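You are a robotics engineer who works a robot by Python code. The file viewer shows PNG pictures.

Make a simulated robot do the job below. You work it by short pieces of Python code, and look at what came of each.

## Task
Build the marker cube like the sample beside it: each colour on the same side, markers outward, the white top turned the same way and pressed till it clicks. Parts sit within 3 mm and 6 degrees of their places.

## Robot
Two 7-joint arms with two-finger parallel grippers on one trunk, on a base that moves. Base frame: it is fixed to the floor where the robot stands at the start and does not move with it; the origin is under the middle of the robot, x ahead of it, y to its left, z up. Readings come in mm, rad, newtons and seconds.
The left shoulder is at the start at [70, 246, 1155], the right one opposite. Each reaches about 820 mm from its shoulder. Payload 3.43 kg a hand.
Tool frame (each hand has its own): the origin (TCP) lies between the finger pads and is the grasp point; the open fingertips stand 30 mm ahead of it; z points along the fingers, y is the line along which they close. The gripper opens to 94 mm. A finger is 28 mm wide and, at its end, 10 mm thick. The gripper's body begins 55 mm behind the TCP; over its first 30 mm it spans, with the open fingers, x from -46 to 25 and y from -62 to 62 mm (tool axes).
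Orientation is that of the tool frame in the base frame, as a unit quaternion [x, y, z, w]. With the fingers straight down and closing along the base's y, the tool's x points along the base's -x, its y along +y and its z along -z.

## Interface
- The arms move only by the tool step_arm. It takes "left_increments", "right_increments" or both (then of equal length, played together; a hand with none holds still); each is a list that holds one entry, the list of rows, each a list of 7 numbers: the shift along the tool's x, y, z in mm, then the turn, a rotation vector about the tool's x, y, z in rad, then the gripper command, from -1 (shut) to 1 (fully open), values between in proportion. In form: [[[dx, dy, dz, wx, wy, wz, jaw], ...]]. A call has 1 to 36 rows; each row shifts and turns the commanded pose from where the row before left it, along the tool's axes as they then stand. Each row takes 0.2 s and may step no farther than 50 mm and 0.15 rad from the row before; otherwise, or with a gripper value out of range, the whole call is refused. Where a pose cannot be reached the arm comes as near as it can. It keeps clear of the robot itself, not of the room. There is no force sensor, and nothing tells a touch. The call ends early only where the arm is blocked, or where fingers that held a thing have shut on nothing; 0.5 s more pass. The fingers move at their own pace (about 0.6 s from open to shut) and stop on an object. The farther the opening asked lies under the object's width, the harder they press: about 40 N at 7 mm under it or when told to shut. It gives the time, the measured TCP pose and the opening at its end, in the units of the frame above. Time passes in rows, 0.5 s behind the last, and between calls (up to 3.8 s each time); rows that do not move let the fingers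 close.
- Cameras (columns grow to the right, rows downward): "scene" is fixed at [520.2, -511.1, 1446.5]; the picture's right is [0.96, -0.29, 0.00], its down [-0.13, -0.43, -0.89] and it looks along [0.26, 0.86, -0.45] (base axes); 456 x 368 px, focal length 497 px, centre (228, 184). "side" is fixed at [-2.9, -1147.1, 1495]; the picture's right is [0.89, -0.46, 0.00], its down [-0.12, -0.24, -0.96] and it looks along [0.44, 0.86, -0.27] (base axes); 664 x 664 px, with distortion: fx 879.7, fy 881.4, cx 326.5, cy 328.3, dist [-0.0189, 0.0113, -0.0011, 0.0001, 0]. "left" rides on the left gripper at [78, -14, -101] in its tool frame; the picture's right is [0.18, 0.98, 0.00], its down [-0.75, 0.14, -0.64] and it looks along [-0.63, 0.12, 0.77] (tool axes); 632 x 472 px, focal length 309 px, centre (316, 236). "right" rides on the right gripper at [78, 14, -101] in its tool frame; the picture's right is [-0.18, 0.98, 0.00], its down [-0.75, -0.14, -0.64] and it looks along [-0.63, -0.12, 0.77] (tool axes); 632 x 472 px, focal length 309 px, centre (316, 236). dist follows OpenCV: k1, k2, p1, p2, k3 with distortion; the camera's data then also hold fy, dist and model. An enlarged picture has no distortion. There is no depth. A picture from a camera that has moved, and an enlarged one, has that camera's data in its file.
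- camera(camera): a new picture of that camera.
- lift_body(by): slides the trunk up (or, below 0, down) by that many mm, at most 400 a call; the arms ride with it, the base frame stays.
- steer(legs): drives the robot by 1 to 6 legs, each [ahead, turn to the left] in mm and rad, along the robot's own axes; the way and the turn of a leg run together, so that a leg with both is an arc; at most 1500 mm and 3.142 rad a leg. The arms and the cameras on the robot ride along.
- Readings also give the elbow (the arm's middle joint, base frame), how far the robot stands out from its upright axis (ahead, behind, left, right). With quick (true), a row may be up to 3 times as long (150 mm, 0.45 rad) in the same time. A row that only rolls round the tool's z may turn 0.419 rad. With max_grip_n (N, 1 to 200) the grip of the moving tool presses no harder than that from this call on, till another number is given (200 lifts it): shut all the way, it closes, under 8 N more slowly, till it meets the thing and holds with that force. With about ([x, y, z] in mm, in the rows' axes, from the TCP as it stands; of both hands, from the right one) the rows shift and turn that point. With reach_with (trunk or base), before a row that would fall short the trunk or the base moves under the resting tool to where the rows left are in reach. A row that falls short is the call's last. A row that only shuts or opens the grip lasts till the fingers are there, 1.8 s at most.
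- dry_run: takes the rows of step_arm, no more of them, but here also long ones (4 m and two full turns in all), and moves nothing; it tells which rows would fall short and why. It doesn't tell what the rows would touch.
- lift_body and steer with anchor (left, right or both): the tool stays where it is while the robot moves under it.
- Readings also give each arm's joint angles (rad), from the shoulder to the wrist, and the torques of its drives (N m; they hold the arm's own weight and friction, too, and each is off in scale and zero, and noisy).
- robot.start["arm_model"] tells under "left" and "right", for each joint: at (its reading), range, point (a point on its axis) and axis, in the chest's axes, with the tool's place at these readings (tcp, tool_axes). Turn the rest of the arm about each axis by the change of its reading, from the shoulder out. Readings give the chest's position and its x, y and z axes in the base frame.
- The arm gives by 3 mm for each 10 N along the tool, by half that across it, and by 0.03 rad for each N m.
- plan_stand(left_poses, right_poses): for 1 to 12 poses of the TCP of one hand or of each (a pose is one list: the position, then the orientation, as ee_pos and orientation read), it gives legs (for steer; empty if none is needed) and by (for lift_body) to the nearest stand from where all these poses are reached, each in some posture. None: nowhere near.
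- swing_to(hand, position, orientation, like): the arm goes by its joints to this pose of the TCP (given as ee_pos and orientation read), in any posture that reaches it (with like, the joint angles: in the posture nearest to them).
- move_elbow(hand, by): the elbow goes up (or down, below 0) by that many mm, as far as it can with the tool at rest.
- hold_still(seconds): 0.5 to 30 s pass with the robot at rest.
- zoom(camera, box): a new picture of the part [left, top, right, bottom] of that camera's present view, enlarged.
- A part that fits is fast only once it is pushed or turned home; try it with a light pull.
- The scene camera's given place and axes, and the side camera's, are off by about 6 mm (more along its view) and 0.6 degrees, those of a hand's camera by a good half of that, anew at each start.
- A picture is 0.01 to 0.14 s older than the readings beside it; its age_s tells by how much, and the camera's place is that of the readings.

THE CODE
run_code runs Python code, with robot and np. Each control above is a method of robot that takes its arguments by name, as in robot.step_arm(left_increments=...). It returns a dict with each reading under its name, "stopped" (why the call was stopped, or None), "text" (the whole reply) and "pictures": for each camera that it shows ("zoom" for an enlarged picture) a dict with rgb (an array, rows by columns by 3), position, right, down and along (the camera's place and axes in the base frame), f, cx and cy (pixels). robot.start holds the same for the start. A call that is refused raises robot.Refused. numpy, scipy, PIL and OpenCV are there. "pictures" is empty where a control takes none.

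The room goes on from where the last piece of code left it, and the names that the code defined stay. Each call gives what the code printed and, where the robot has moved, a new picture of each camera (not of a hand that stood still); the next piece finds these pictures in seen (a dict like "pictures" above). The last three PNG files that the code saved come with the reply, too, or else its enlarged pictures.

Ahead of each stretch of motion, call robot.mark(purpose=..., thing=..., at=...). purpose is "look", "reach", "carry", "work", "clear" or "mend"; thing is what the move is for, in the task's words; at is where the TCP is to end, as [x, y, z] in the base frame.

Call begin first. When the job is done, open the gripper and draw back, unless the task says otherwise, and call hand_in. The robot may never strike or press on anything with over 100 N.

Request:
begin()

```text
The code runs in /workdir/runs/start0.
t: 0.0
left_ee_pos: [416.3, 413.3, 1201.6]
left_orientation: [0.001, 1.0, 0.0, 0.0]
left_gripper_width: 93.8
left_joint angles: [2.96, -0.154, -0.616, 1.73, 0.719, -1.62, -0.164]
left_joint torques: [11.32, -3.34, -1.73, -5.95, -0.02, 0.0, -0.03]
left_elbow: [146.3, 215.9, 1434.3]
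right_ee_pos: [424.2, -12.6, 1219.3]
right_orientation: [0.0, 1.0, -0.001, 0.0]
right_gripper_width: 94.0
right_joint angles: [2.531, 0.264, 1.162, 1.522, 1.864, 1.92, -2.702]
right_joint torques: [9.2, 2.8, 5.74, -7.95, 0.05, 0.01, 0.0]
right_elbow: [243.4, -293.2, 1382.7]
trunk travel left (down, up): [-735.0, 105.0]
robot x, y, heading: [1.2, 4.2, -0.002]
stands out: [479.0, 272.0, 476.0, 368.0]
chest position: [0.9, -0.2, 1155.3]
chest axes: [[1.0, 0.0, -0.0001], [0.0, 1.0, -0.0001], [0.0001, 0.0001, 1.0]]
at 0 s; pictures: scene, right, left, side
```

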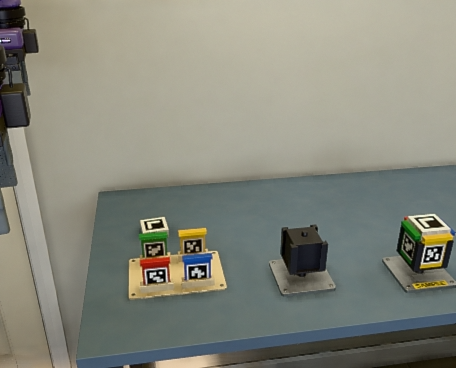

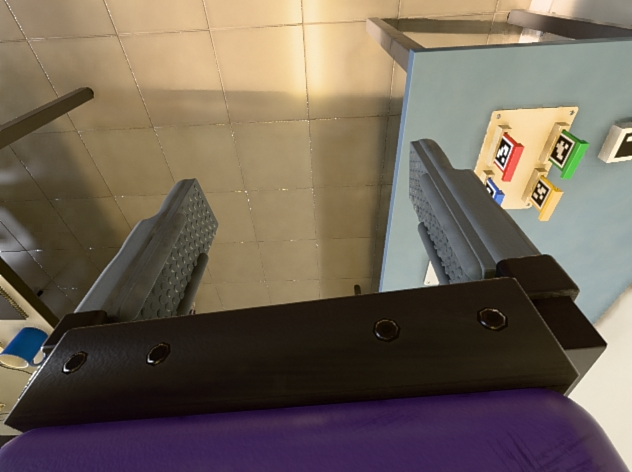

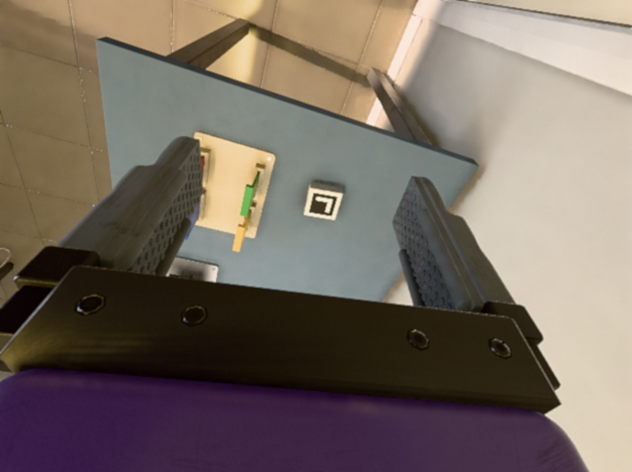

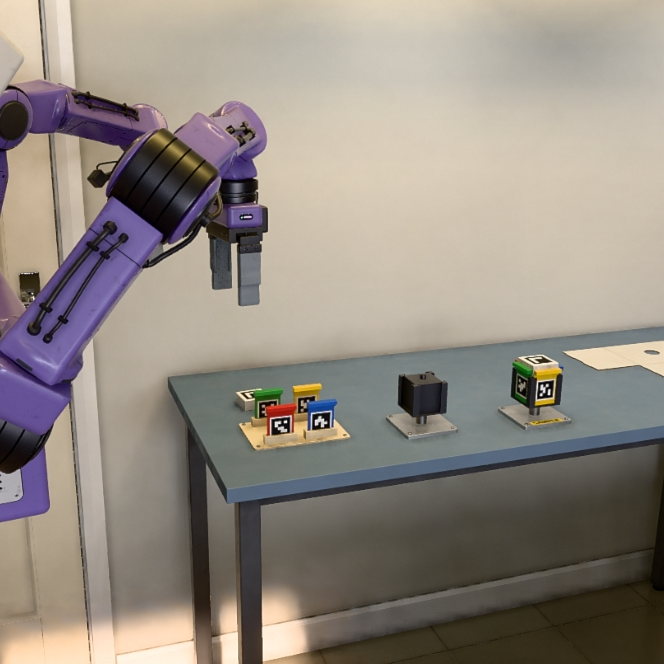

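```python
from PIL import Image
import pickle
print(robot.start.keys())
print(robot.start["arm_model"])
Z={}
def zm(name,cam,box,save=True):
    r=robot.zoom(camera=cam,box=box)
    p=r["pictures"]["zoom"]
    Z[name]=p
    if save: Image.fromarray(p["rgb"]).save(name+".png")
    print(name,p["rgb"].shape,{k:v for k,v in p.items() if k!="rgb"})
    return p
zm("s_rack","scene",[120,200,240,310]);
zm("s_cube","scene",[262,215,342,300]);
zm("s_samp","scene",[376,205,456,300]);
```

```text
dict_keys(['stopped', 'text', 't', 'left_ee_pos', 'left_orientation', 'left_gripper_width', 'left_joint angles', 'left_joint torques', 'left_elbow', 'right_ee_pos', 'right_orientation', 'right_gripper_width', 'right_joint angles', 'right_joint torques', 'right_elbow', 'trunk travel left (down, up)', 'robot x, y, heading', 'stands out', 'chest position', 'chest axes', 'pictures', 'arm_model'])
{'left': {'at': [2.96008, -0.15394, -0.61697, 1.72997, 0.71855, -1.61897, -0.16406], 'range': [[-1.15192, 2.96706], [-0.40143, 2.56563], [-2.56563, 2.56563], [0.03491, 2.51327], [-2.86234, 2.86234], [-2.86234, 2.86234], [-3.00197, 3.00197]], 'point': [[69.9, 177.0, 0.1], [69.9, 246.2, 0.1], [85.3, 232.9, 84.5], [145.7, 218.7, 279.7], [238.3, 280.0, 285.1], [415.6, 413.9, 236.6], [415.7, 413.9, 181.6]], 'axis': [[0.0, -1.0, -0.0001], [-0.9836, 0.0, 0.1804], [-0.1783, 0.1533, -0.972], [-0.5465, 0.806, 0.2274], [-0.7797, -0.5888, 0.2131], [0.1405, -0.8545, 0.5], [-0.001, -0.0003, 1.0]], 'slides': [False, False, False, False, False, False, False], 'tcp': [415.8, 413.9, 46.6], 'tool_axes': [[-1.0, 0.0005, -0.001], [0.0005, 1.0, 0.0003], [0.001, 0.0003, -1.0]]}, 'right': {'at': [2.53055, 0.26302, 1.16204, 1.52175, 1.86454, 1.91951, -2.70212], 'range': [[-1.15192, 2.96706], [-0.40143, 2.56563], [-2.56563,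 2.56563], [0.03491, 2.51327], [-2.86234, 2.86234], [-2.86234, 2.86234], [-3.00197, 3.00197]], 'point': [[69.9, -177.2, 0.1], [69.9, -246.4, 0.1], [118.0, -269.0, 68.8], [244.0, -295.4, 228.1], [312.0, -211.0, 252.3], [423.3, -12.7, 253.7], [423.2, -12.6, 198.7]], 'axis': [[0.0, -1.0, -0.0001], [0.8191, 0.0, -0.5736], [0.5539, -0.2601, 0.7909], [-0.6924, 0.3837, 0.6111], [0.489, 0.8722, 0.0064], [-0.3687, 0.7838, -0.4997], [-0.0003, 0.0005, -1.0]], 'slides': [False, False, False, False, False, False, False], 'tcp': [423.2, -12.6, 63.7], 'tool_axes': [[-1.0, -0.0001, 0.0003], [-0.0001, 1.0, 0.0005], [-0.0003, 0.0005, -1.0]]}}
s_rack (368, 456, 3) {'position': array([ 520.2, -511.1, 1446.5]), 'right': array([ 0.9573, -0.289 ,  0.    ]), 'down': array([-0.1294, -0.4286, -0.8942]), 'along': array([ 0.2585,  0.856 , -0.4477]), 'f': 1661.3, 'cx': 388.6, 'cy': -53.5, 'age_s': 0.103}
s_cube (368, 456, 3) {'position': array([ 520.2, -511.1, 1446.5]), 'right': array([ 0.9573, -0.289 ,  0.    ]), 'down': array([-0.1294, -0.4286, -0.8942]), 'along': array([ 0.2585,  0.856 , -0.4477]), 'f': 2150.0, 'cx': -92.4, 'cy': -134.2, 'age_s': 0.103}
s_samp (368, 456, 3) {'position': array([ 520.2, -511.1, 1446.5]), 'right': array([ 0.9573, -0.289 ,  0.    ]), 'down': array([-0.1294, -0.4286, -0.8942]), 'along': array([ 0.2585,  0.856 , -0.4477]), 'f': 1923.6, 'cx': -427.2, 'cy': -81.3, 'age_s': 0.103}
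at 0 s; pictures: s_rack.png, s_cube.png, s_samp.png
```

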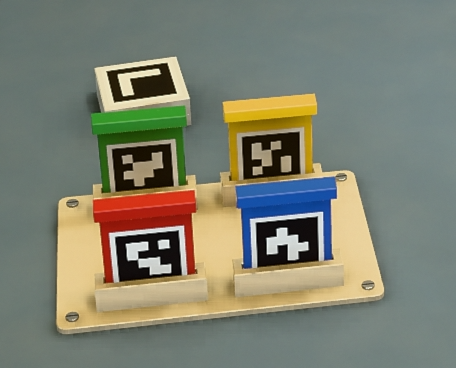

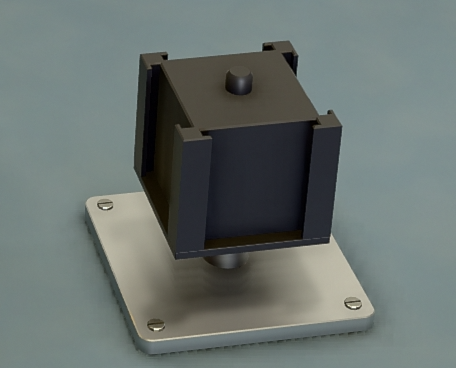

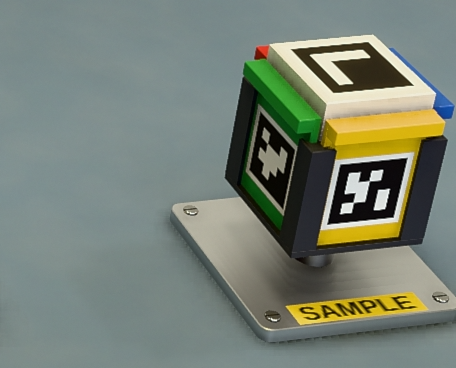

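```python
zm("d_rack","side",[228,350,358,480]);
zm("d_cube","side",[368,350,478,460]);
zm("d_samp","side",[480,335,590,445]);
```

```text
d_rack (664, 664, 3) {'position': array([   -2.9, -1147.1,  1495. ]), 'right': array([ 0.8905, -0.4551,  0.    ]), 'down': array([-0.125 , -0.2447, -0.9615]), 'along': array([ 0.4376,  0.8562, -0.2748]), 'f': 4486.2, 'cx': 503.0, 'cy': -109.9, 'age_s': 0.085}
d_cube (664, 664, 3) {'position': array([   -2.9, -1147.1,  1495. ]), 'right': array([ 0.8905, -0.4551,  0.    ]), 'down': array([-0.125 , -0.2447, -0.9615]), 'along': array([ 0.4376,  0.8562, -0.2748]), 'f': 5301.0, 'cx': -250.2, 'cy': -130.1, 'age_s': 0.085}
d_samp (664, 664, 3) {'position': array([   -2.9, -1147.1,  1495. ]), 'right': array([ 0.8905, -0.4551,  0.    ]), 'down': array([-0.125 , -0.2447, -0.9615]), 'along': array([ 0.4376,  0.8562, -0.2748]), 'f': 5289.1, 'cx': -923.6, 'cy': -39.7, 'age_s': 0.085}
at 0 s; pictures: d_rack.png, d_cube.png, d_samp.png
```

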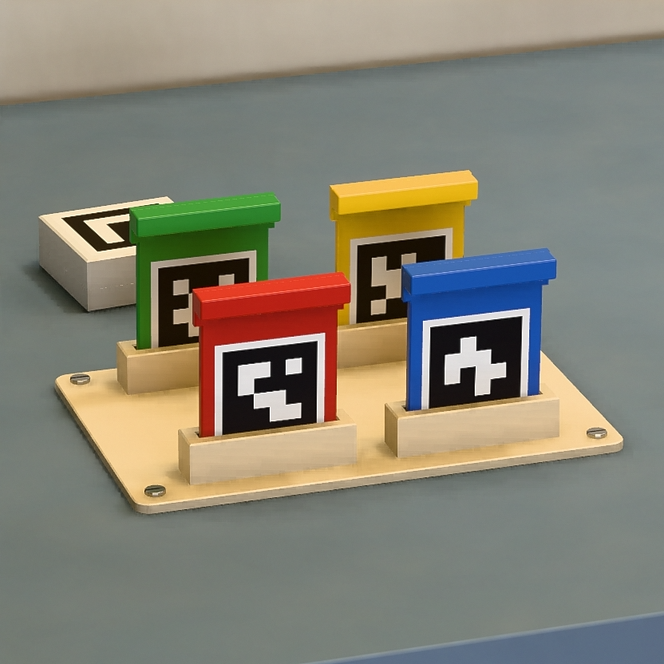

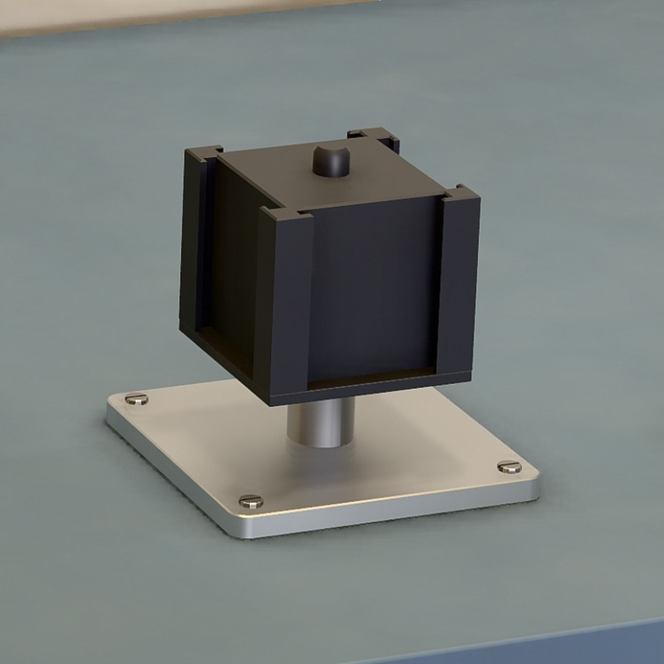

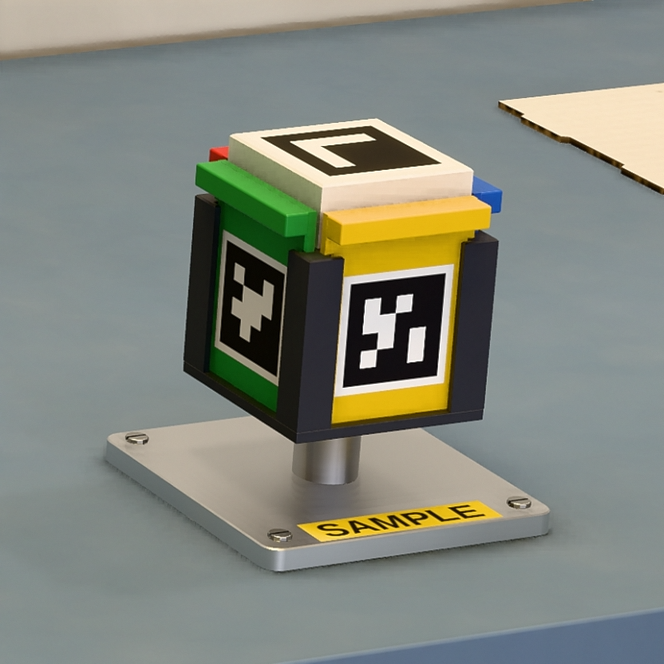

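```python
def ray(p,u,v):
    d=np.array(p["along"])+np.array(p["right"])*(u-p["cx"])/p["f"]+np.array(p["down"])*(v-p["cy"])/p.get("fy",p["f"])
    return np.array(p["position"],float),d/np.linalg.norm(d)
def tri(*obs):
    A=np.zeros((3,3));b=np.zeros(3);rs=[]
    for p,u,v in obs:
        o,d=ray(p,u,v);M=np.eye(3)-np.outer(d,d);A+=M;b+=M@o;rs.append((o,M))
    x=np.linalg.solve(A,b)
    return x,[round(float(np.linalg.norm(M@(x-o))),1) for o,M in rs]
def proj(p,X):
    X=np.atleast_2d(X)-np.array(p["position"])
    z=X@np.array(p["along"])
    return np.stack([p["cx"]+p["f"]*(X@np.array(p["right"]))/z,p["cy"]+p["f"]*(X@np.array(p["down"]))/z],1)
def onz(p,u,v,z):
    o,d=ray(p,u,v);return o+d*(z-o[2])/d[2]
np.set_printoptions(precision=2,suppress=True,linewidth=160)
for n,a,b in [("FLt",(183,141),(276,221)),("FRt",(342,125),(481,197)),("BLt",(140,55),(185,150)),("BRt",(289,41),(381,127)),("FLb",(174,259),(270,406)),("FRb",(328,243),(471,381)),("BLb",(134,174),(179,330)),("s1",(105,204),(136,399)),("s2",(156,325),(250,501)),("s3",(352,303),(509,466)),("peg",(239,70),(331,147))]:
    print(n,*tri((Z["s_cube"],*a),(Z["d_cube"],*b)))
for n,a,b in [("r1",(72,203),(80,379)),("r2",(72,317),(155,490)),("r3",(368,285),(596,433)),("redL",(94,206),(200,304)),("redR",(197,196),(350,286)),("blueL",(238,193),(411,277)),("blueR",(337,183),(557,261))]:
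    print(n,*tri((Z["s_rack"],*a),(Z["d_rack"],*b)))
zm("l_rack","left",[180,120,360,260]);
zm("r_rack","right",[460,95,632,230]);
```

```text
FLt [855.28 179.74 933.57] [5.6, 5.6]
FRt [928.02 174.26 931.29] [6.4, 6.4]
BLt [861.78 244.31 936.62] [5.5, 5.5]
BRt [933.23 238.64 934.89] [5.9, 5.9]
FLb [856.42 182.39 870.08] [5.8, 5.8]
FRb [929.06 177.17 867.04] [6.3, 6.3]
BLb [860.91 242.89 874.23] [4.7, 4.7]
s1 [856.42 262.79 844.21] [5.4, 5.4]
s2 [846.44 176.15 841.47] [5.3, 5.3]
s3 [938.97 168.03 838.74] [6.1, 6.1]
peg [895.31 211.09 942.49] [6.1, 6.1]
r1 [579.09 351.61 845.48] [2.8, 2.8]
r2 [565.63 245.85 843.05] [2.7, 2.7]
r3 [734.02 226.27 840.9 ] [4.3, 4.3]
redL [584.44 247.55 912.05] [4.1, 4.1]
redR [640.37 240.91 911.55] [4.4, 4.4]
blueL [662.23 235.22 913.06] [4.4, 4.4]
blueR [717.72 228.46 912.44] [5.3, 5.3]
l_rack (472, 632, 3) {'position': array([ 338.2,  399.8, 1301.1]), 'right': array([-0.18,  0.98,  0.  ]), 'down': array([0.75, 0.14, 0.64]), 'along': array([ 0.63,  0.12, -0.77]), 'f': 1042.9, 'cx': 471.1, 'cy': 391.1, 'age_s': 0.033}
r_rack (472, 632, 3) {'position': array([ 345.3,    2.8, 1319. ]), 'right': array([0.18, 0.98, 0.  ]), 'down': array([ 0.75, -0.14,  0.64]), 'along': array([ 0.63, -0.12, -0.77]), 'f': 1081.5, 'cx': -472.8, 'cy': 493.0, 'age_s': 0.016}
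at 0 s; pictures: l_rack.png, r_rack.png
```

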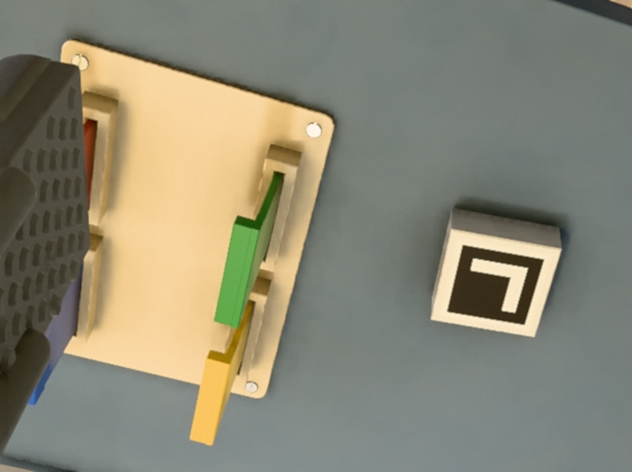

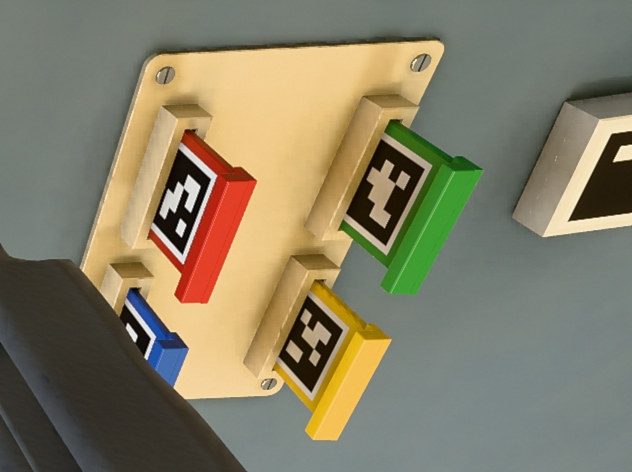

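```python
import cv2
def show(p,name,box=None,s=2,gam=1.0,lines=None,pts=None,grid=None):
    im=p["rgb"] if isinstance(p,dict) else p
    if box is None: box=[0,0,im.shape[1],im.shape[0]]
    x0,y0,x1,y1=[int(b) for b in box]
    c=im[y0:y1,x0:x1].astype(np.float32)/255
    c=(np.clip(c,0,1)**gam*255).astype(np.uint8)
    c=cv2.resize(c,None,fx=s,fy=s,interpolation=cv2.INTER_CUBIC)
    c=np.ascontiguousarray(c)
    T=lambda q:(int(round((q[0]-x0)*s*16-8)),int(round((q[1]-y0)*s*16-8)))
    if grid:
        for x in range((x0//grid+1)*grid,x1,grid):
            cv2.line(c,(int((x-x0)*s),0),(int((x-x0)*s),8),(255,255,0),1);cv2.putText(c,str(x),(int((x-x0)*s)-12,20),0,0.38,(255,255,0),1)
        for y in range((y0//grid+1)*grid,y1,grid):
            cv2.line(c,(0,int((y-y0)*s)),(8,int((y-y0)*s)),(255,255,0),1);cv2.putText(c,str(y),(10,int((y-y0)*s)+4),0,0.38,(255,255,0),1)
    if lines is not None:
        for L in lines:
            a,b=proj(p,np.array(L[:2]))
            col=L[2] if len(L)>2 else (255,0,255)
            cv2.line(c,T(a),T(b),col,1,cv2.LINE_AA,4)
    if pts is not None:
        for q in pts: cv2.circle(c,T(q),3*16,(0,255,255),1,cv2.LINE_AA,4)
    Image.fromarray(c).save(name+".png");return c
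def zm(name,cam,box,n=1):
    ps=[robot.zoom(camera=cam,box=[float(b) for b in box])["pictures"]["zoom"] for i in range(n)]
    p=dict(ps[0]);p["rgb"]=np.mean([q["rgb"] for q in ps],0).round().astype(np.uint8);p["cam"]=cam
    Z[name]=p;return p
for k in Z: Z[k]["cam"]={"s":"scene","d":"side","l":"left","r":"right"}[k[0]]
p=zm("s_cube6","scene",[266,219,342,280]);show(p,"a",[70,10,390,350],3,0.6,grid=20)
show(Z["d_cube"],"b",[165,110,495,420],3,0.6,grid=20)
show(Z["d_samp"],"c",[170,105,515,450],3,0.8,grid=20)
print(robot.camera(camera="scene")["t"])
```

```text
Traceback (most recent call last):
  File "code4", line 33, in <module>
    print(robot.camera(camera="scene")["t"])
          ~~~~~~~~~~~~~~~~~~~~~~~~~~~~^^^^^
KeyError: 't'
at 0 s; pictures: a.png, b.png, c.png
```

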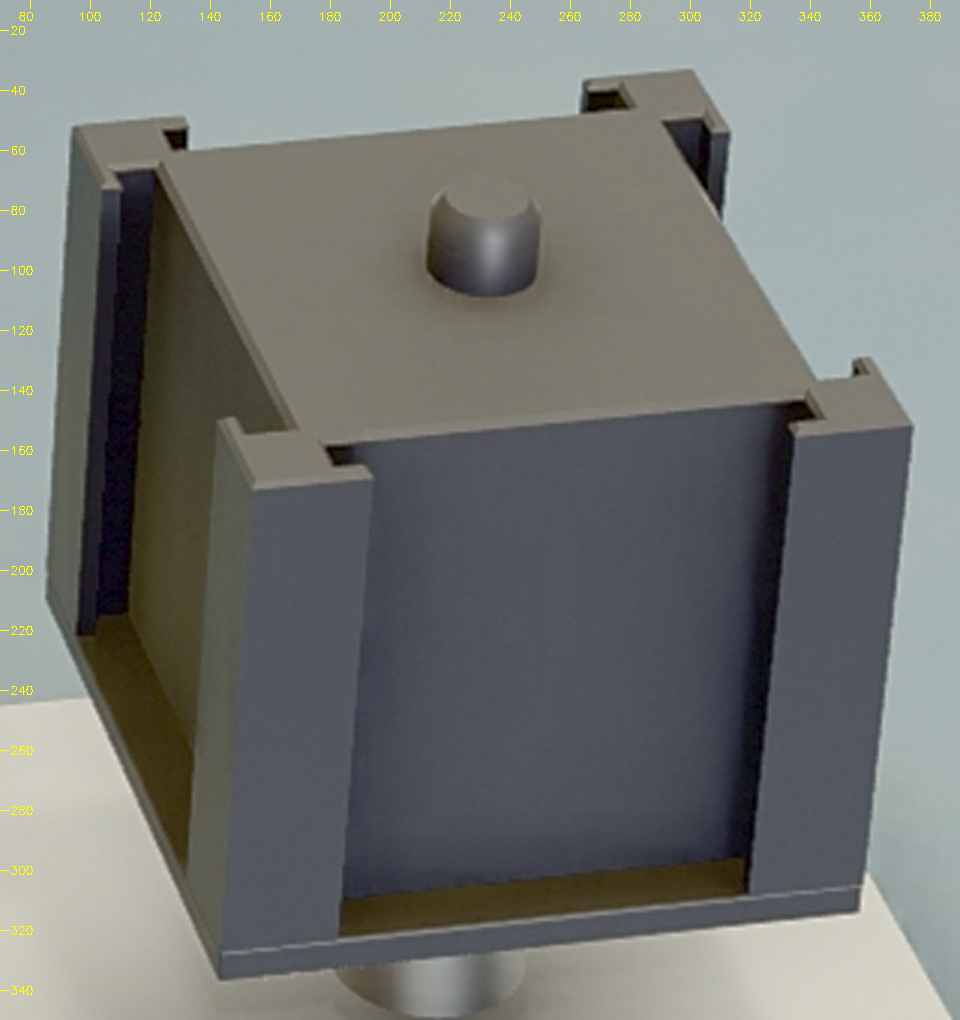

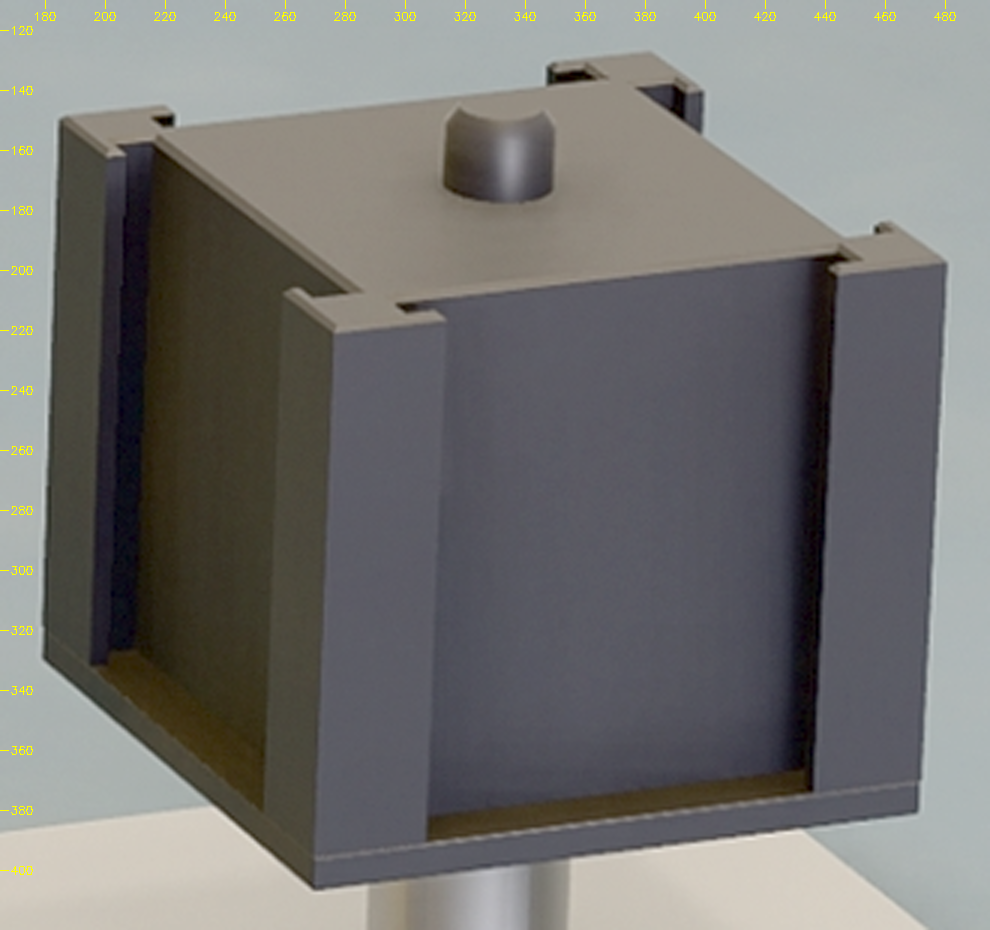

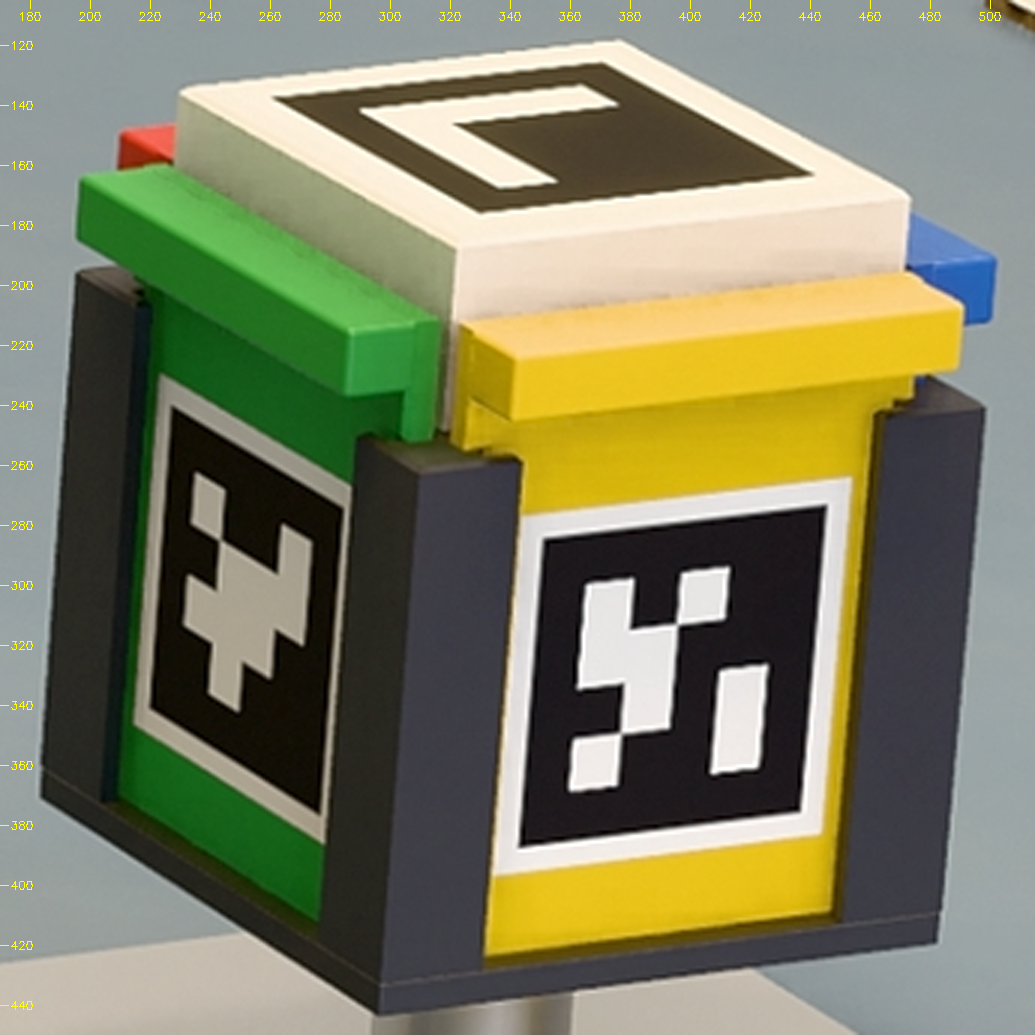

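```python
p=zm("d_rack6","side",[232,360,342,470]);show(p,"a",[10,130,400,540],2.5,0.8,grid=20);show(p,"b",[330,120,664,530],2.5,0.8,grid=20)
p=zm("r_rack6","right",[482,125,590,225]);show(p,"c",[40,0,600,472],2,0.8,grid=20)
```

```text
at 0 s; pictures: a.png, b.png, c.png
```

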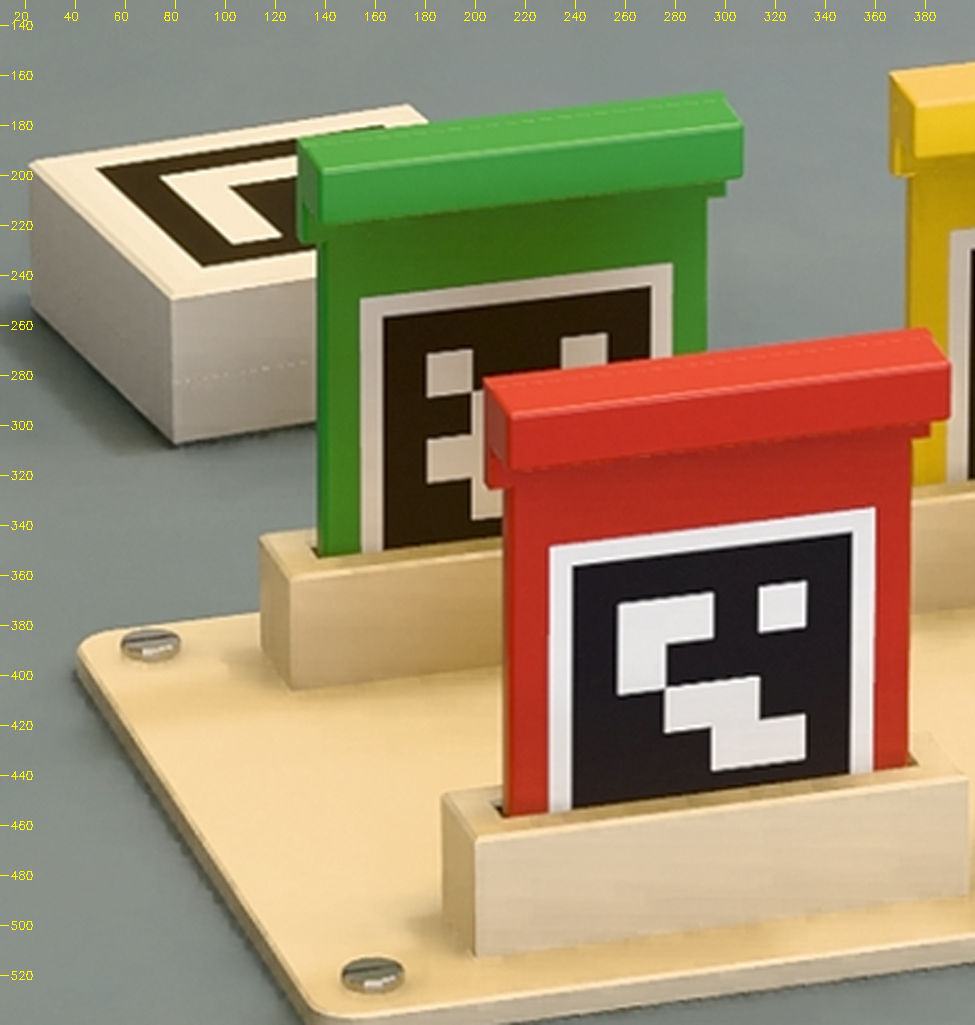

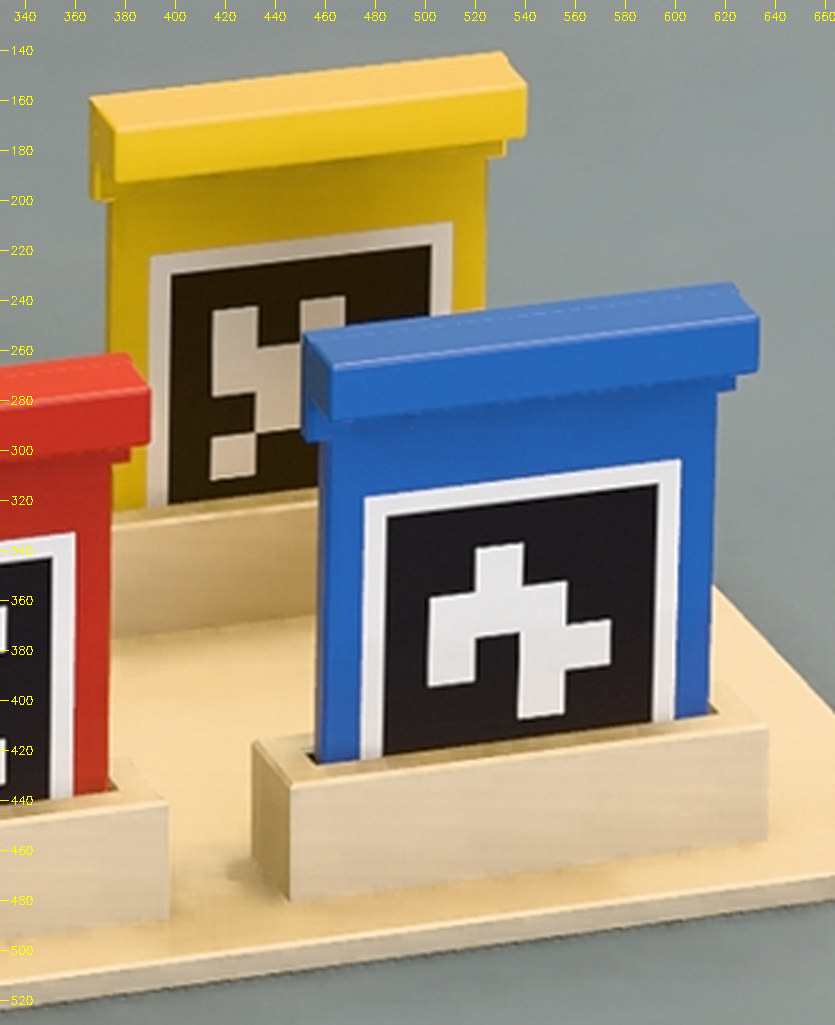

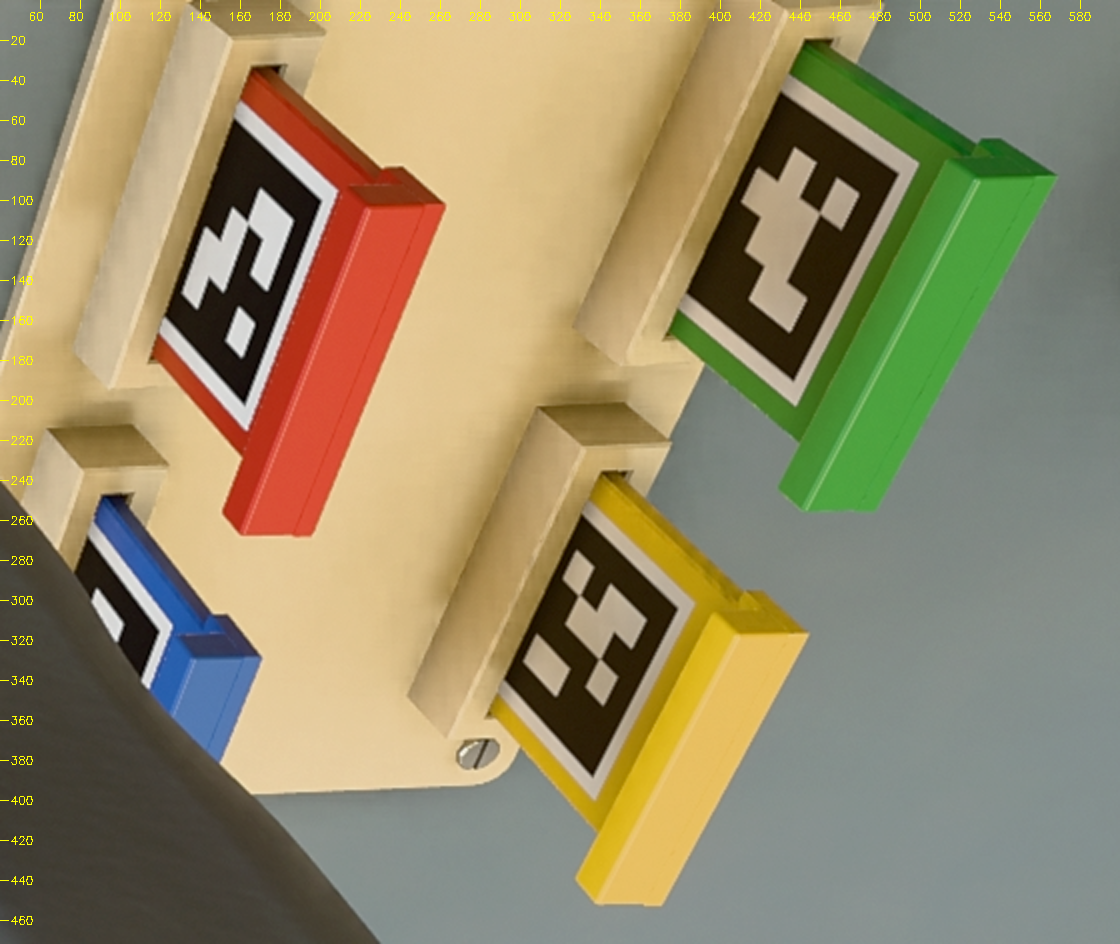

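```python
p=zm("s_rackA","scene",[134,208,214,272]);show(p,"a",None,2.5,0.8,grid=20)
p=zm("s_rackB","scene",[125,240,230,305]);show(p,"b",None,2.5,0.8,grid=20)
show(Z["l_rack"],"c",None,2,0.9,grid=20)
```

```text
at 0 s; pictures: a.png, b.png, c.png
```

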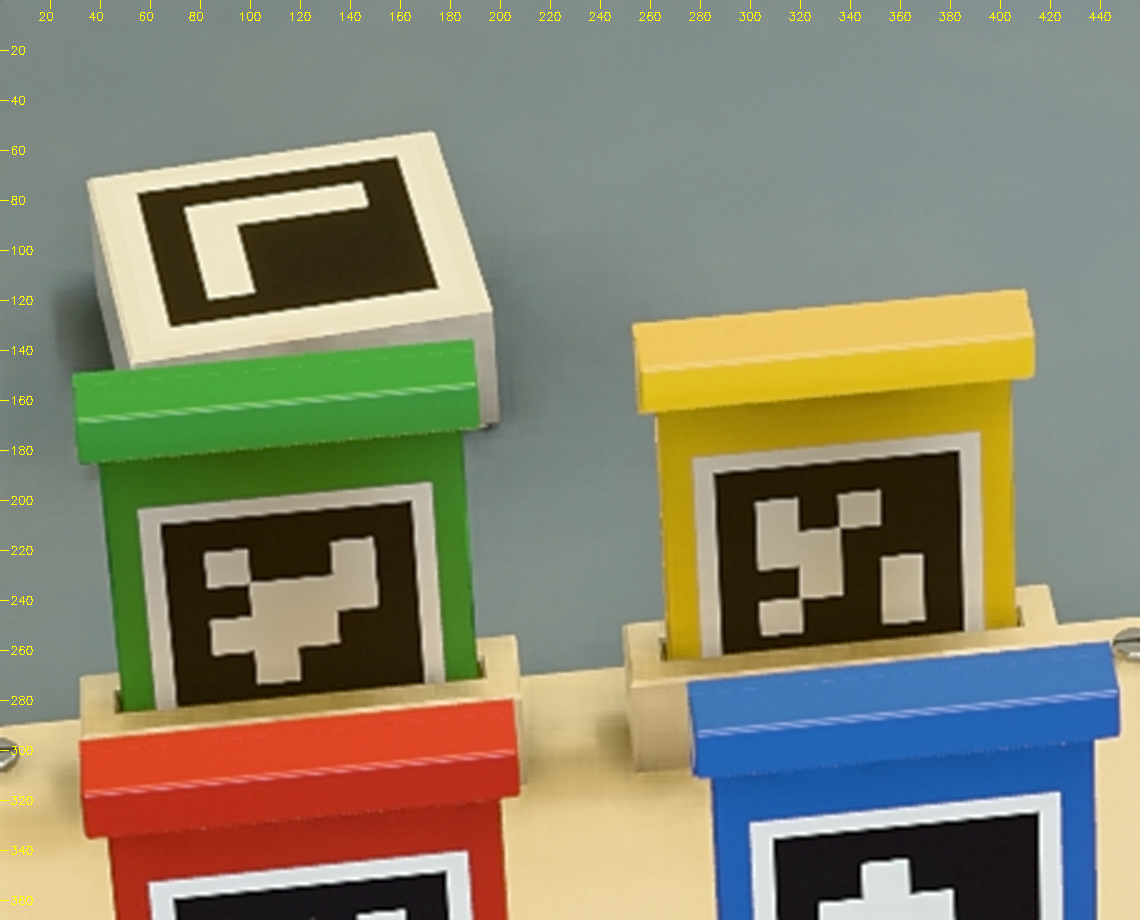

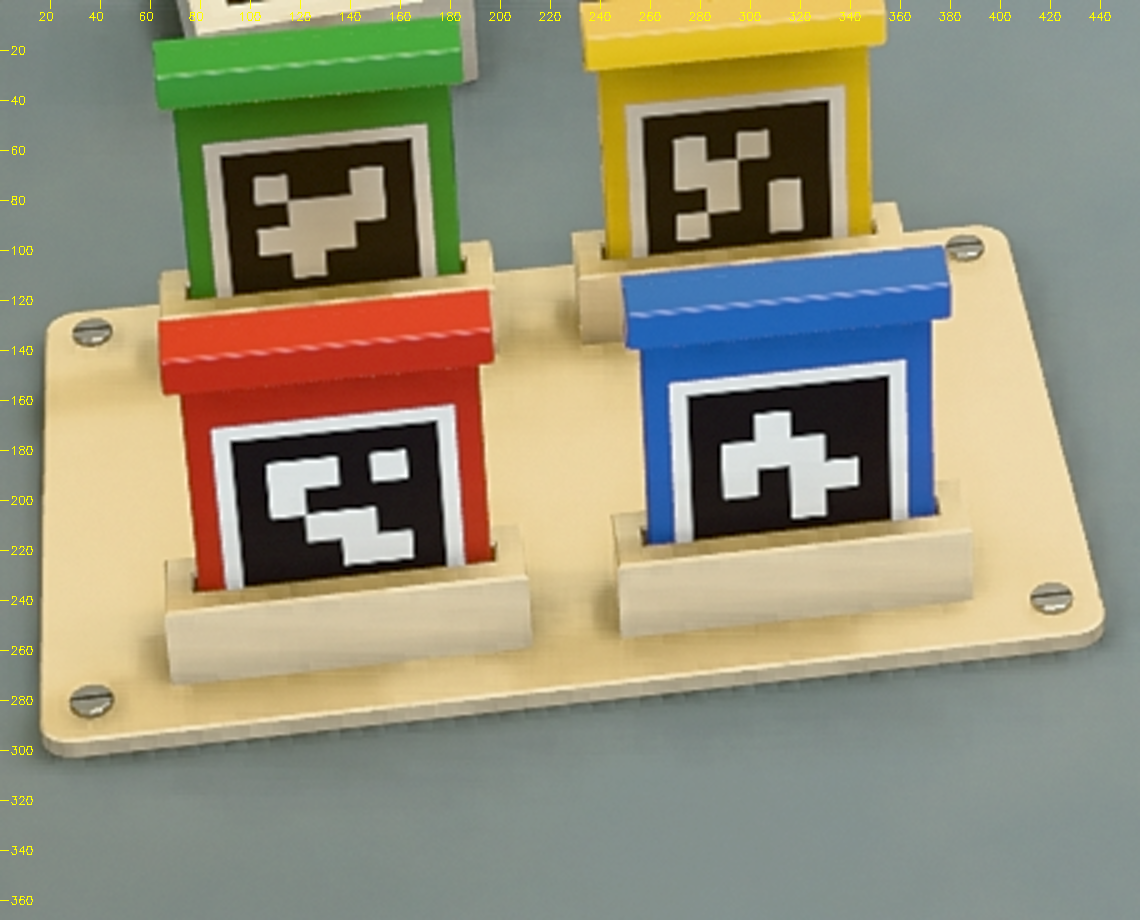

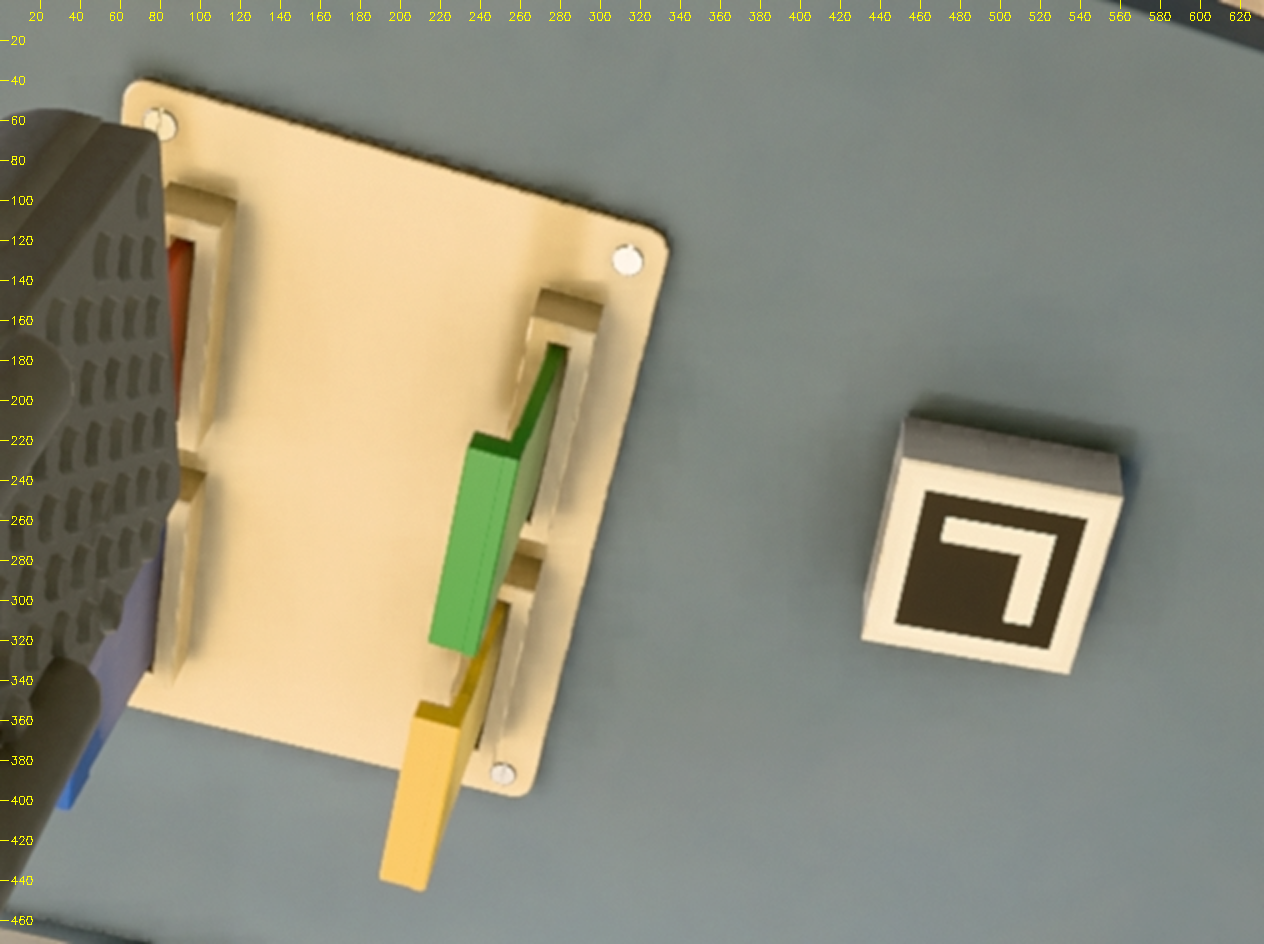

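```python
from scipy.spatial.transform import Rotation as Rot
from scipy.optimize import least_squares
S0=robot.start
for k in Z:
    if Z[k]["cam"] in("left","right"):
        h=Z[k]["cam"];Z[k]["tp"]=np.array(S0[h+"_ee_pos"]);Z[k]["tR"]=Rot.from_quat(S0[h+"_orientation"]).as_matrix();Z[k]["pose"]=h+"0"
P={};SIG={};P0={}
def par(n,v,s): P[n]=float(v);P0[n]=float(v);SIG[n]=s
def par6(n,v,s):
    for i,k in enumerate(["x","y","z","a","b","c"]): par(n+"."+k,v[i],s[i])
def get6(Q,n): return np.array([Q[n+"."+k] for k in "xyzabc"])
for c in("scene","side"): par6(c,[0]*6,[4,4,7,.007,.007,.007])
for c in("left","right"): par6(c,[0]*6,[2.2,2.2,3.5,.004,.004,.004]);par6(c+"0",[0]*6,[.4,.4,.4,.0015,.0015,.0015])
def rv(v): return cv2.Rodrigues(np.array(v,float))[0]
def Rz(a): return rv([0,0,a])
def camof(Q,p):
    R=np.stack([p["right"],p["down"],p["along"]],1);U,_,V=np.linalg.svd(R);R=U@V
    e=get6(Q,p["cam"]);o=np.array(p["position"])+R@e[:3];R=R@rv(e[3:])
    if "pose" in p and p["cam"] in("left","right") and p["pose"]+".x" in Q:
        e=get6(Q,p["pose"]);E=rv(e[3:]);o=p["tp"]+E@(o-p["tp"])+e[:3];R=E@R
    q=dict(p);q.update(position=o,right=R[:,0],down=R[:,1],along=R[:,2]);return q
F=1e-6
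par6("cube",[895,208,933,0,0,-.1],[50,50,50,F,F,1]);par6("samp",[1150,170,933,0,0,-.1],[50,50,50,F,F,1])
par6("rack",[655,290,843,0,0,-.1],[50,50,50,F,F,1]);par6("top",[630,440,858,0,0,0],[50,50,50,F,F,1])
for n,x,y in[("red",612,255),("blue",690,245),("green",622,340),("yellow",700,330)]: par6(n,[x,y,912,0,0,-.1],[50,50,50,.03,.003,1])
for n,v in dict(W=35,H=62,lipe=22,pegh=10,sa=85,sb=55,cw=27,cd=12,ch=8,pt=4,pw=25,mk=18,mz=22,tw=26,th=20,tm=18,bs=46,bz=90).items(): par(n,v,10)
def xf(Q,n):
    e=get6(Q,n);return e[:3],Rz(e[5])@rv([e[3],e[4],0])
# plate frame: origin top centre of back face; x along width, -y marker side
OB=[]
def ob(img,off,s,obj,expr,X,Y,sg=0.7): OB.append((img,obj,compile(expr,"e","eval"),off[0]+X/s,off[1]+Y/s,sg,expr))
def obs(img,off,s,obj,L,sg=0.7):
    for e,X,Y in L: ob(img,off,s,obj,e,X,Y,sg)
obs("s_cube6",(70,10),3,"cube",[("-W,W,0",73,127),("W,W,0",693,69),("W,-W,0",913,425),("-W,-W,0",253,489),("-W,-W,-H",219,980),("W,-W,-H",859,911),("-W,W,-H",46,600),("-lipe,-W,0",372,478),("lipe,-W,0",796,435),("0,0,pegh",486,196)])
obs("d_cube",(165,110),3,"cube",[("-W,W,0",60,118),("W,W,0",651,51),("W,-W,0",947,263),("-W,-W,0",335,333),("-W,-W,-H",314,890),("W,-W,-H",918,812),("-W,W,-H",43,657),("-lipe,-W,0",446,320),("lipe,-W,0",836,275),("0,0,pegh",500,111)])
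obs("s_cube",(0,0),1,"cube",[("-bs,bs,-bz",105.5,204),("-bs,-bs,-bz",156,324.5),("bs,-bs,-bz",352.5,302.5)],1.2)
obs("d_cube",(0,0),1,"cube",[("-bs,bs,-bz",136,398),("-bs,-bs,-bz",250.5,500),("bs,-bs,-bz",509.5,465)],1.2)
obs("d_samp",(170,105),3,"samp",[("-W,W,0",76,272),("W,-W,0",986,407),("-W,-W,0",417,474),("-W,-W,-H",380,1016),("W,-W,-H",937,942),("-W,W,-H",41,796)])
obs("s_samp",(0,0),1,"samp",[("-W,W,0",243,78),("W,-W,0",448,139),("-W,-W,0",311,154),("-W,-W,-H",292,258),("W,-W,-H",422,244),("-W,W,-H",224,177)],1.5)
FL,FR,BL,BR="-cw,-cd,0","cw,-cd,0","-cw,0,0","cw,0,0";FLb,FRb="-cw,-cd,-ch","cw,-cd,-ch";ML,MR="-mk,-pt,-mz","mk,-pt,-mz"
obs("d_rack6",(10,130),2.5,"green",[(BL,297,140),(BR,722,91),(FL,323,171),(FR,743,122),(FLb,323,226),(FRb,743,177),(ML,383,317),(MR,651,286)])
obs("d_rack6",(10,130),2.5,"red",[(BL,484,379),(BR,928,326),(FL,511,415),(FR,951,361),(FLb,511,472),(FRb,950,418),(ML,572,567),(MR,853,532)])
obs("d_rack6",(10,130),2.5,"top",[("-tw,tw,0",29,163),("-tw,-tw,0",172,298),("tw,tw,0",411,103),("-tw,-tw,-th",174,444),("-tm,tm,0",94,168),("-tm,-tm,0",202,267)])
obs("d_rack6",(10,130),2.5,"rack",[("-sa,sb,0",150,641),("-sa,-sb,0",373,971)],1)
obs("d_rack6",(330,120),2.5,"yellow",[(BL,90,97),(BR,503,51),(FL,115,130),(FR,527,82),(FLb,115,184),(FRb,526,136),(ML,171,275),(MR,432,244)])
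obs("d_rack6",(330,120),2.5,"blue",[(BL,303,333),(BR,734,282),(FL,331,368),(FR,760,316),(FLb,331,423),(FRb,758,372),(ML,387,517),(MR,658,484)])
obs("r_rack6",(40,0),2,"red",[(BL,446,204),(BR,310,536),(FL,367,207),(FR,243,535),(FLb,349,185),(FRb,222,511),(ML,322,201),(MR,244,404)])
obs("r_rack6",(40,0),2,"green",[(BL,1057,175),(BR,875,511),(FL,977,178),(FR,805,510),(FLb,947,158),(FRb,778,489),(ML,898,172),(MR,794,381)])
obs("r_rack6",(40,0),2,"yellow",[(BL,809,632),(BR,661,906),(FL,741,633),(FR,598,904),(FLb,716,612),(FRb,575,880),(ML,678,609),(MR,592,777)])
obs("r_rack6",(40,0),2,"blue",[(BL,262,656),(FL,194,658),(FLb,177,635)])
obs("r_rack",(0,0),1,"rack",[("-sa,sb,0",421.5,63),("-sa,-sb,0",165.5,76),("sa,sb,0",269,384.5)],1)
obs("s_rackA",(0,0),2.5,"top",[("-tw,tw,0",87,179),("tw,tw,0",434,130),("tw,-tw,0",493,310),("-tw,-tw,0",132,363),("-tm,tm,0",137,194),("tm,tm,0",398,156),("tm,-tm,0",439,288),("-tm,-tm,0",171,327)])
obs("s_rackA",(0,0),2.5,"green",[(BL,73,374),(BR,473,339),(FL,77,421),(FR,478,384),(FLb,80,464),(FRb,479,428),(ML,160,524),(MR,412,501)])
obs("s_rackA",(0,0),2.5,"yellow",[(BL,633,324),(BR,1026,289),(FL,640,371),(FR,1034,335),(FLb,640,414),(FRb,1034,377),(ML,714,473),(MR,960,450)])
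obs("s_rackA",(0,0),2.5,"red",[(BL,79,741),(BR,513,700),(FL,83,795),(FR,518,753),(FLb,86,838),(FRb,519,796),(ML,173,899),(MR,447,871)])
obs("s_rackA",(0,0),2.5,"blue",[(BL,688,683),(BR,1109,642),(FL,695,735),(FR,1119,693),(FLb,696,778),(FRb,1119,736),(ML,773,839),(MR,1039,812)])
obs("s_rackB",(0,0),2.5,"rack",[("-sa,sb,0",92,330),("-sa,-sb,0",91,699),("sa,sb,0",964,246),("sa,-sb,0",1051,596)],1)
obs("l_rack",(0,0),2,"rack",[("-sa,sb,0",627,260),("-sa,-sb,0",160,124),("sa,sb,0",503,774)],1)
obs("l_rack",(0,0),2,"green",[(BL,519,459),(BR,474,656),(FL,470,446),(FR,428,642)])
obs("l_rack",(0,0),2,"yellow",[(BL,460,726),(BR,424,891),(FL,416,715),(FR,379,879)])
obs("l_rack",(0,0),2,"top",[("-tw,tw,0",1124,496),("tw,tw,0",1070,674),("tw,-tw,0",861,639),("-tw,-tw,0",902,457),("-tm,tm,0",1088,519),("tm,tm,0",1049,649),("tm,-tm,0",895,623),("-tm,-tm,0",926,490)])
EXTRA=[lambda Q:[(Q["cube.z"]-Q["samp.z"])/.1]+[(Q[n+".z"]-Q["red.z"])/.15 for n in("blue","green","yellow")]]
def res_pts(Q):
    C={};T={};r=[]
    for img,obj,c,u,v,sg,_ in OB:
        if img not in C:C[img]=camof(Q,Z[img])
        if obj not in T:T[obj]=xf(Q,obj)
        t,R=T[obj];q=proj(C[img],t+R@np.array(eval(c,{},Q)))[0];r+=[(q[0]-u)/sg,(q[1]-v)/sg]
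    return r
def solve(fns,keys=None,loss="soft_l1",nfev=30):
    keys=[k for k in (keys or P) if SIG[k]>1e-5]
    def f(x):
        Q=dict(P);Q.update(zip(keys,x))
        return np.concatenate([np.ravel(g(Q)) for g in fns]+[[(Q[k]-P0[k])/SIG[k] for k in keys]])
    sc=np.array([.003 if k[-2:] in(".a",".b",".c") else 1 for k in keys])
    s=least_squares(f,[P[k] for k in keys],x_scale=sc,loss=loss,f_scale=2,max_nfev=nfev)
    P.update(zip(keys,s.x));C=np.linalg.inv(s.jac.T@s.jac);return s,dict(zip(keys,np.sqrt(np.diag(C))))
s,sd=solve([res_pts]+EXTRA)
np.set_printoptions(precision=4)
print("rms",np.sqrt(np.mean(np.square(res_pts(P)))))
def rep(ns):
    for n in ns: print(n,get6(P,n),"+-",np.array([sd.get(n+"."+k,0) for k in"xyzabc"]))
rep(["scene","side","left","right","cube","samp","rack","top","red","blue","green","yellow"])
print({k:round(v,2) for k,v in P.items() if "." not in k})
zt=P["top.z"]-P["th"]
sc=dict(S0["pictures"]["scene"]);sc["cam"]="scene";sc=camof(P,sc)
print(zt,onz(sc,77,361,zt),onz(sc,98,192,zt),onz(sc,455,318,zt))
rc=S0["pictures"]["right"];print("leg foot",onz(rc,372,22,0),"corner",onz(rc,413,52,zt))
```

```text
rms 0.6308215473804499
scene [-0.5823  0.3547 -6.4068 -0.0076  0.0016  0.0019] +- [2.272  1.9672 2.9353 0.0013 0.0021 0.0014]
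side [-4.1463 -0.4602 -0.3178 -0.0051 -0.0036 -0.0095] +- [3.0406 2.1712 5.4193 0.001  0.0022 0.001 ]
left [-0.352   0.6124 -0.6351  0.0037 -0.0022  0.0001] +- [1.9525 1.7275 2.3269 0.0027 0.0031 0.0024]
right [ 0.3316  0.2705  3.1555  0.0002  0.006  -0.0042] +- [1.6983 1.5889 2.232  0.0021 0.0029 0.0024]
cube [896.3871 218.8102 921.3026   0.       0.      -0.1286] +- [2.9791 2.2966 2.5013 0.     0.     0.0027]
samp [1129.871   157.8458  921.2947    0.        0.       -0.1305] +- [3.7732 2.6042 2.5045 0.     0.     0.0042]
rack [654.9108 299.3229 828.2738   0.       0.      -0.129 ] +- [2.3969 2.216  2.7412 0.     0.     0.0028]
top [639.032  468.0959 845.3601   0.       0.      -0.0203] +- [2.538  2.6022 2.7523 0.     0.     0.0031]
red [609.6164 258.8431 900.3485   0.0471   0.0006  -0.1298] +- [2.2288 1.9906 2.5215 0.009  0.0021 0.004 ]
blue [688.7492 248.5198 900.2873   0.0503  -0.0002  -0.1305] +- [2.3933 2.038  2.5194 0.0097 0.0022 0.0051]
green [621.1155 347.6176 900.3809   0.0495  -0.0002  -0.1269] +- [2.3374 2.1997 2.5284 0.0087 0.002  0.0037]
yellow [700.2427 337.3702 900.3388   0.0461  -0.0035  -0.1361] +- [2.5089 2.2453 2.5352 0.0089 0.0022 0.0038]
{'W': np.float64(35.8), 'H': np.float64(63.06), 'lipe': np.float64(22.95), 'pegh': np.float64(9.26), 'sa': np.float64(85.78), 'sb': np.float64(55.75), 'cw': np.float64(28.28), 'cd': np.float64(11.04), 'ch': np.float64(7.52), 'pt': np.float64(3.77), 'pw': np.float64(25.0), 'mk': np.float64(18.02), 'mz': np.float64(24.79), 'tw': np.float64(28.8), 'th': np.float64(21.67), 'tm': np.float64(21.35), 'bs': np.float64(45.91), 'bz': np.float64(89.95)}
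823.6942345924059 [453.6365 120.4081 823.6942] [526.5199 713.3885 823.6942] [1111.9226   24.8466  823.6942]
leg foot [501.7761 175.8184   0.    ] corner [449.334  121.5322 823.6942]
at 0 s; pictures: none, as the robot has not moved
```

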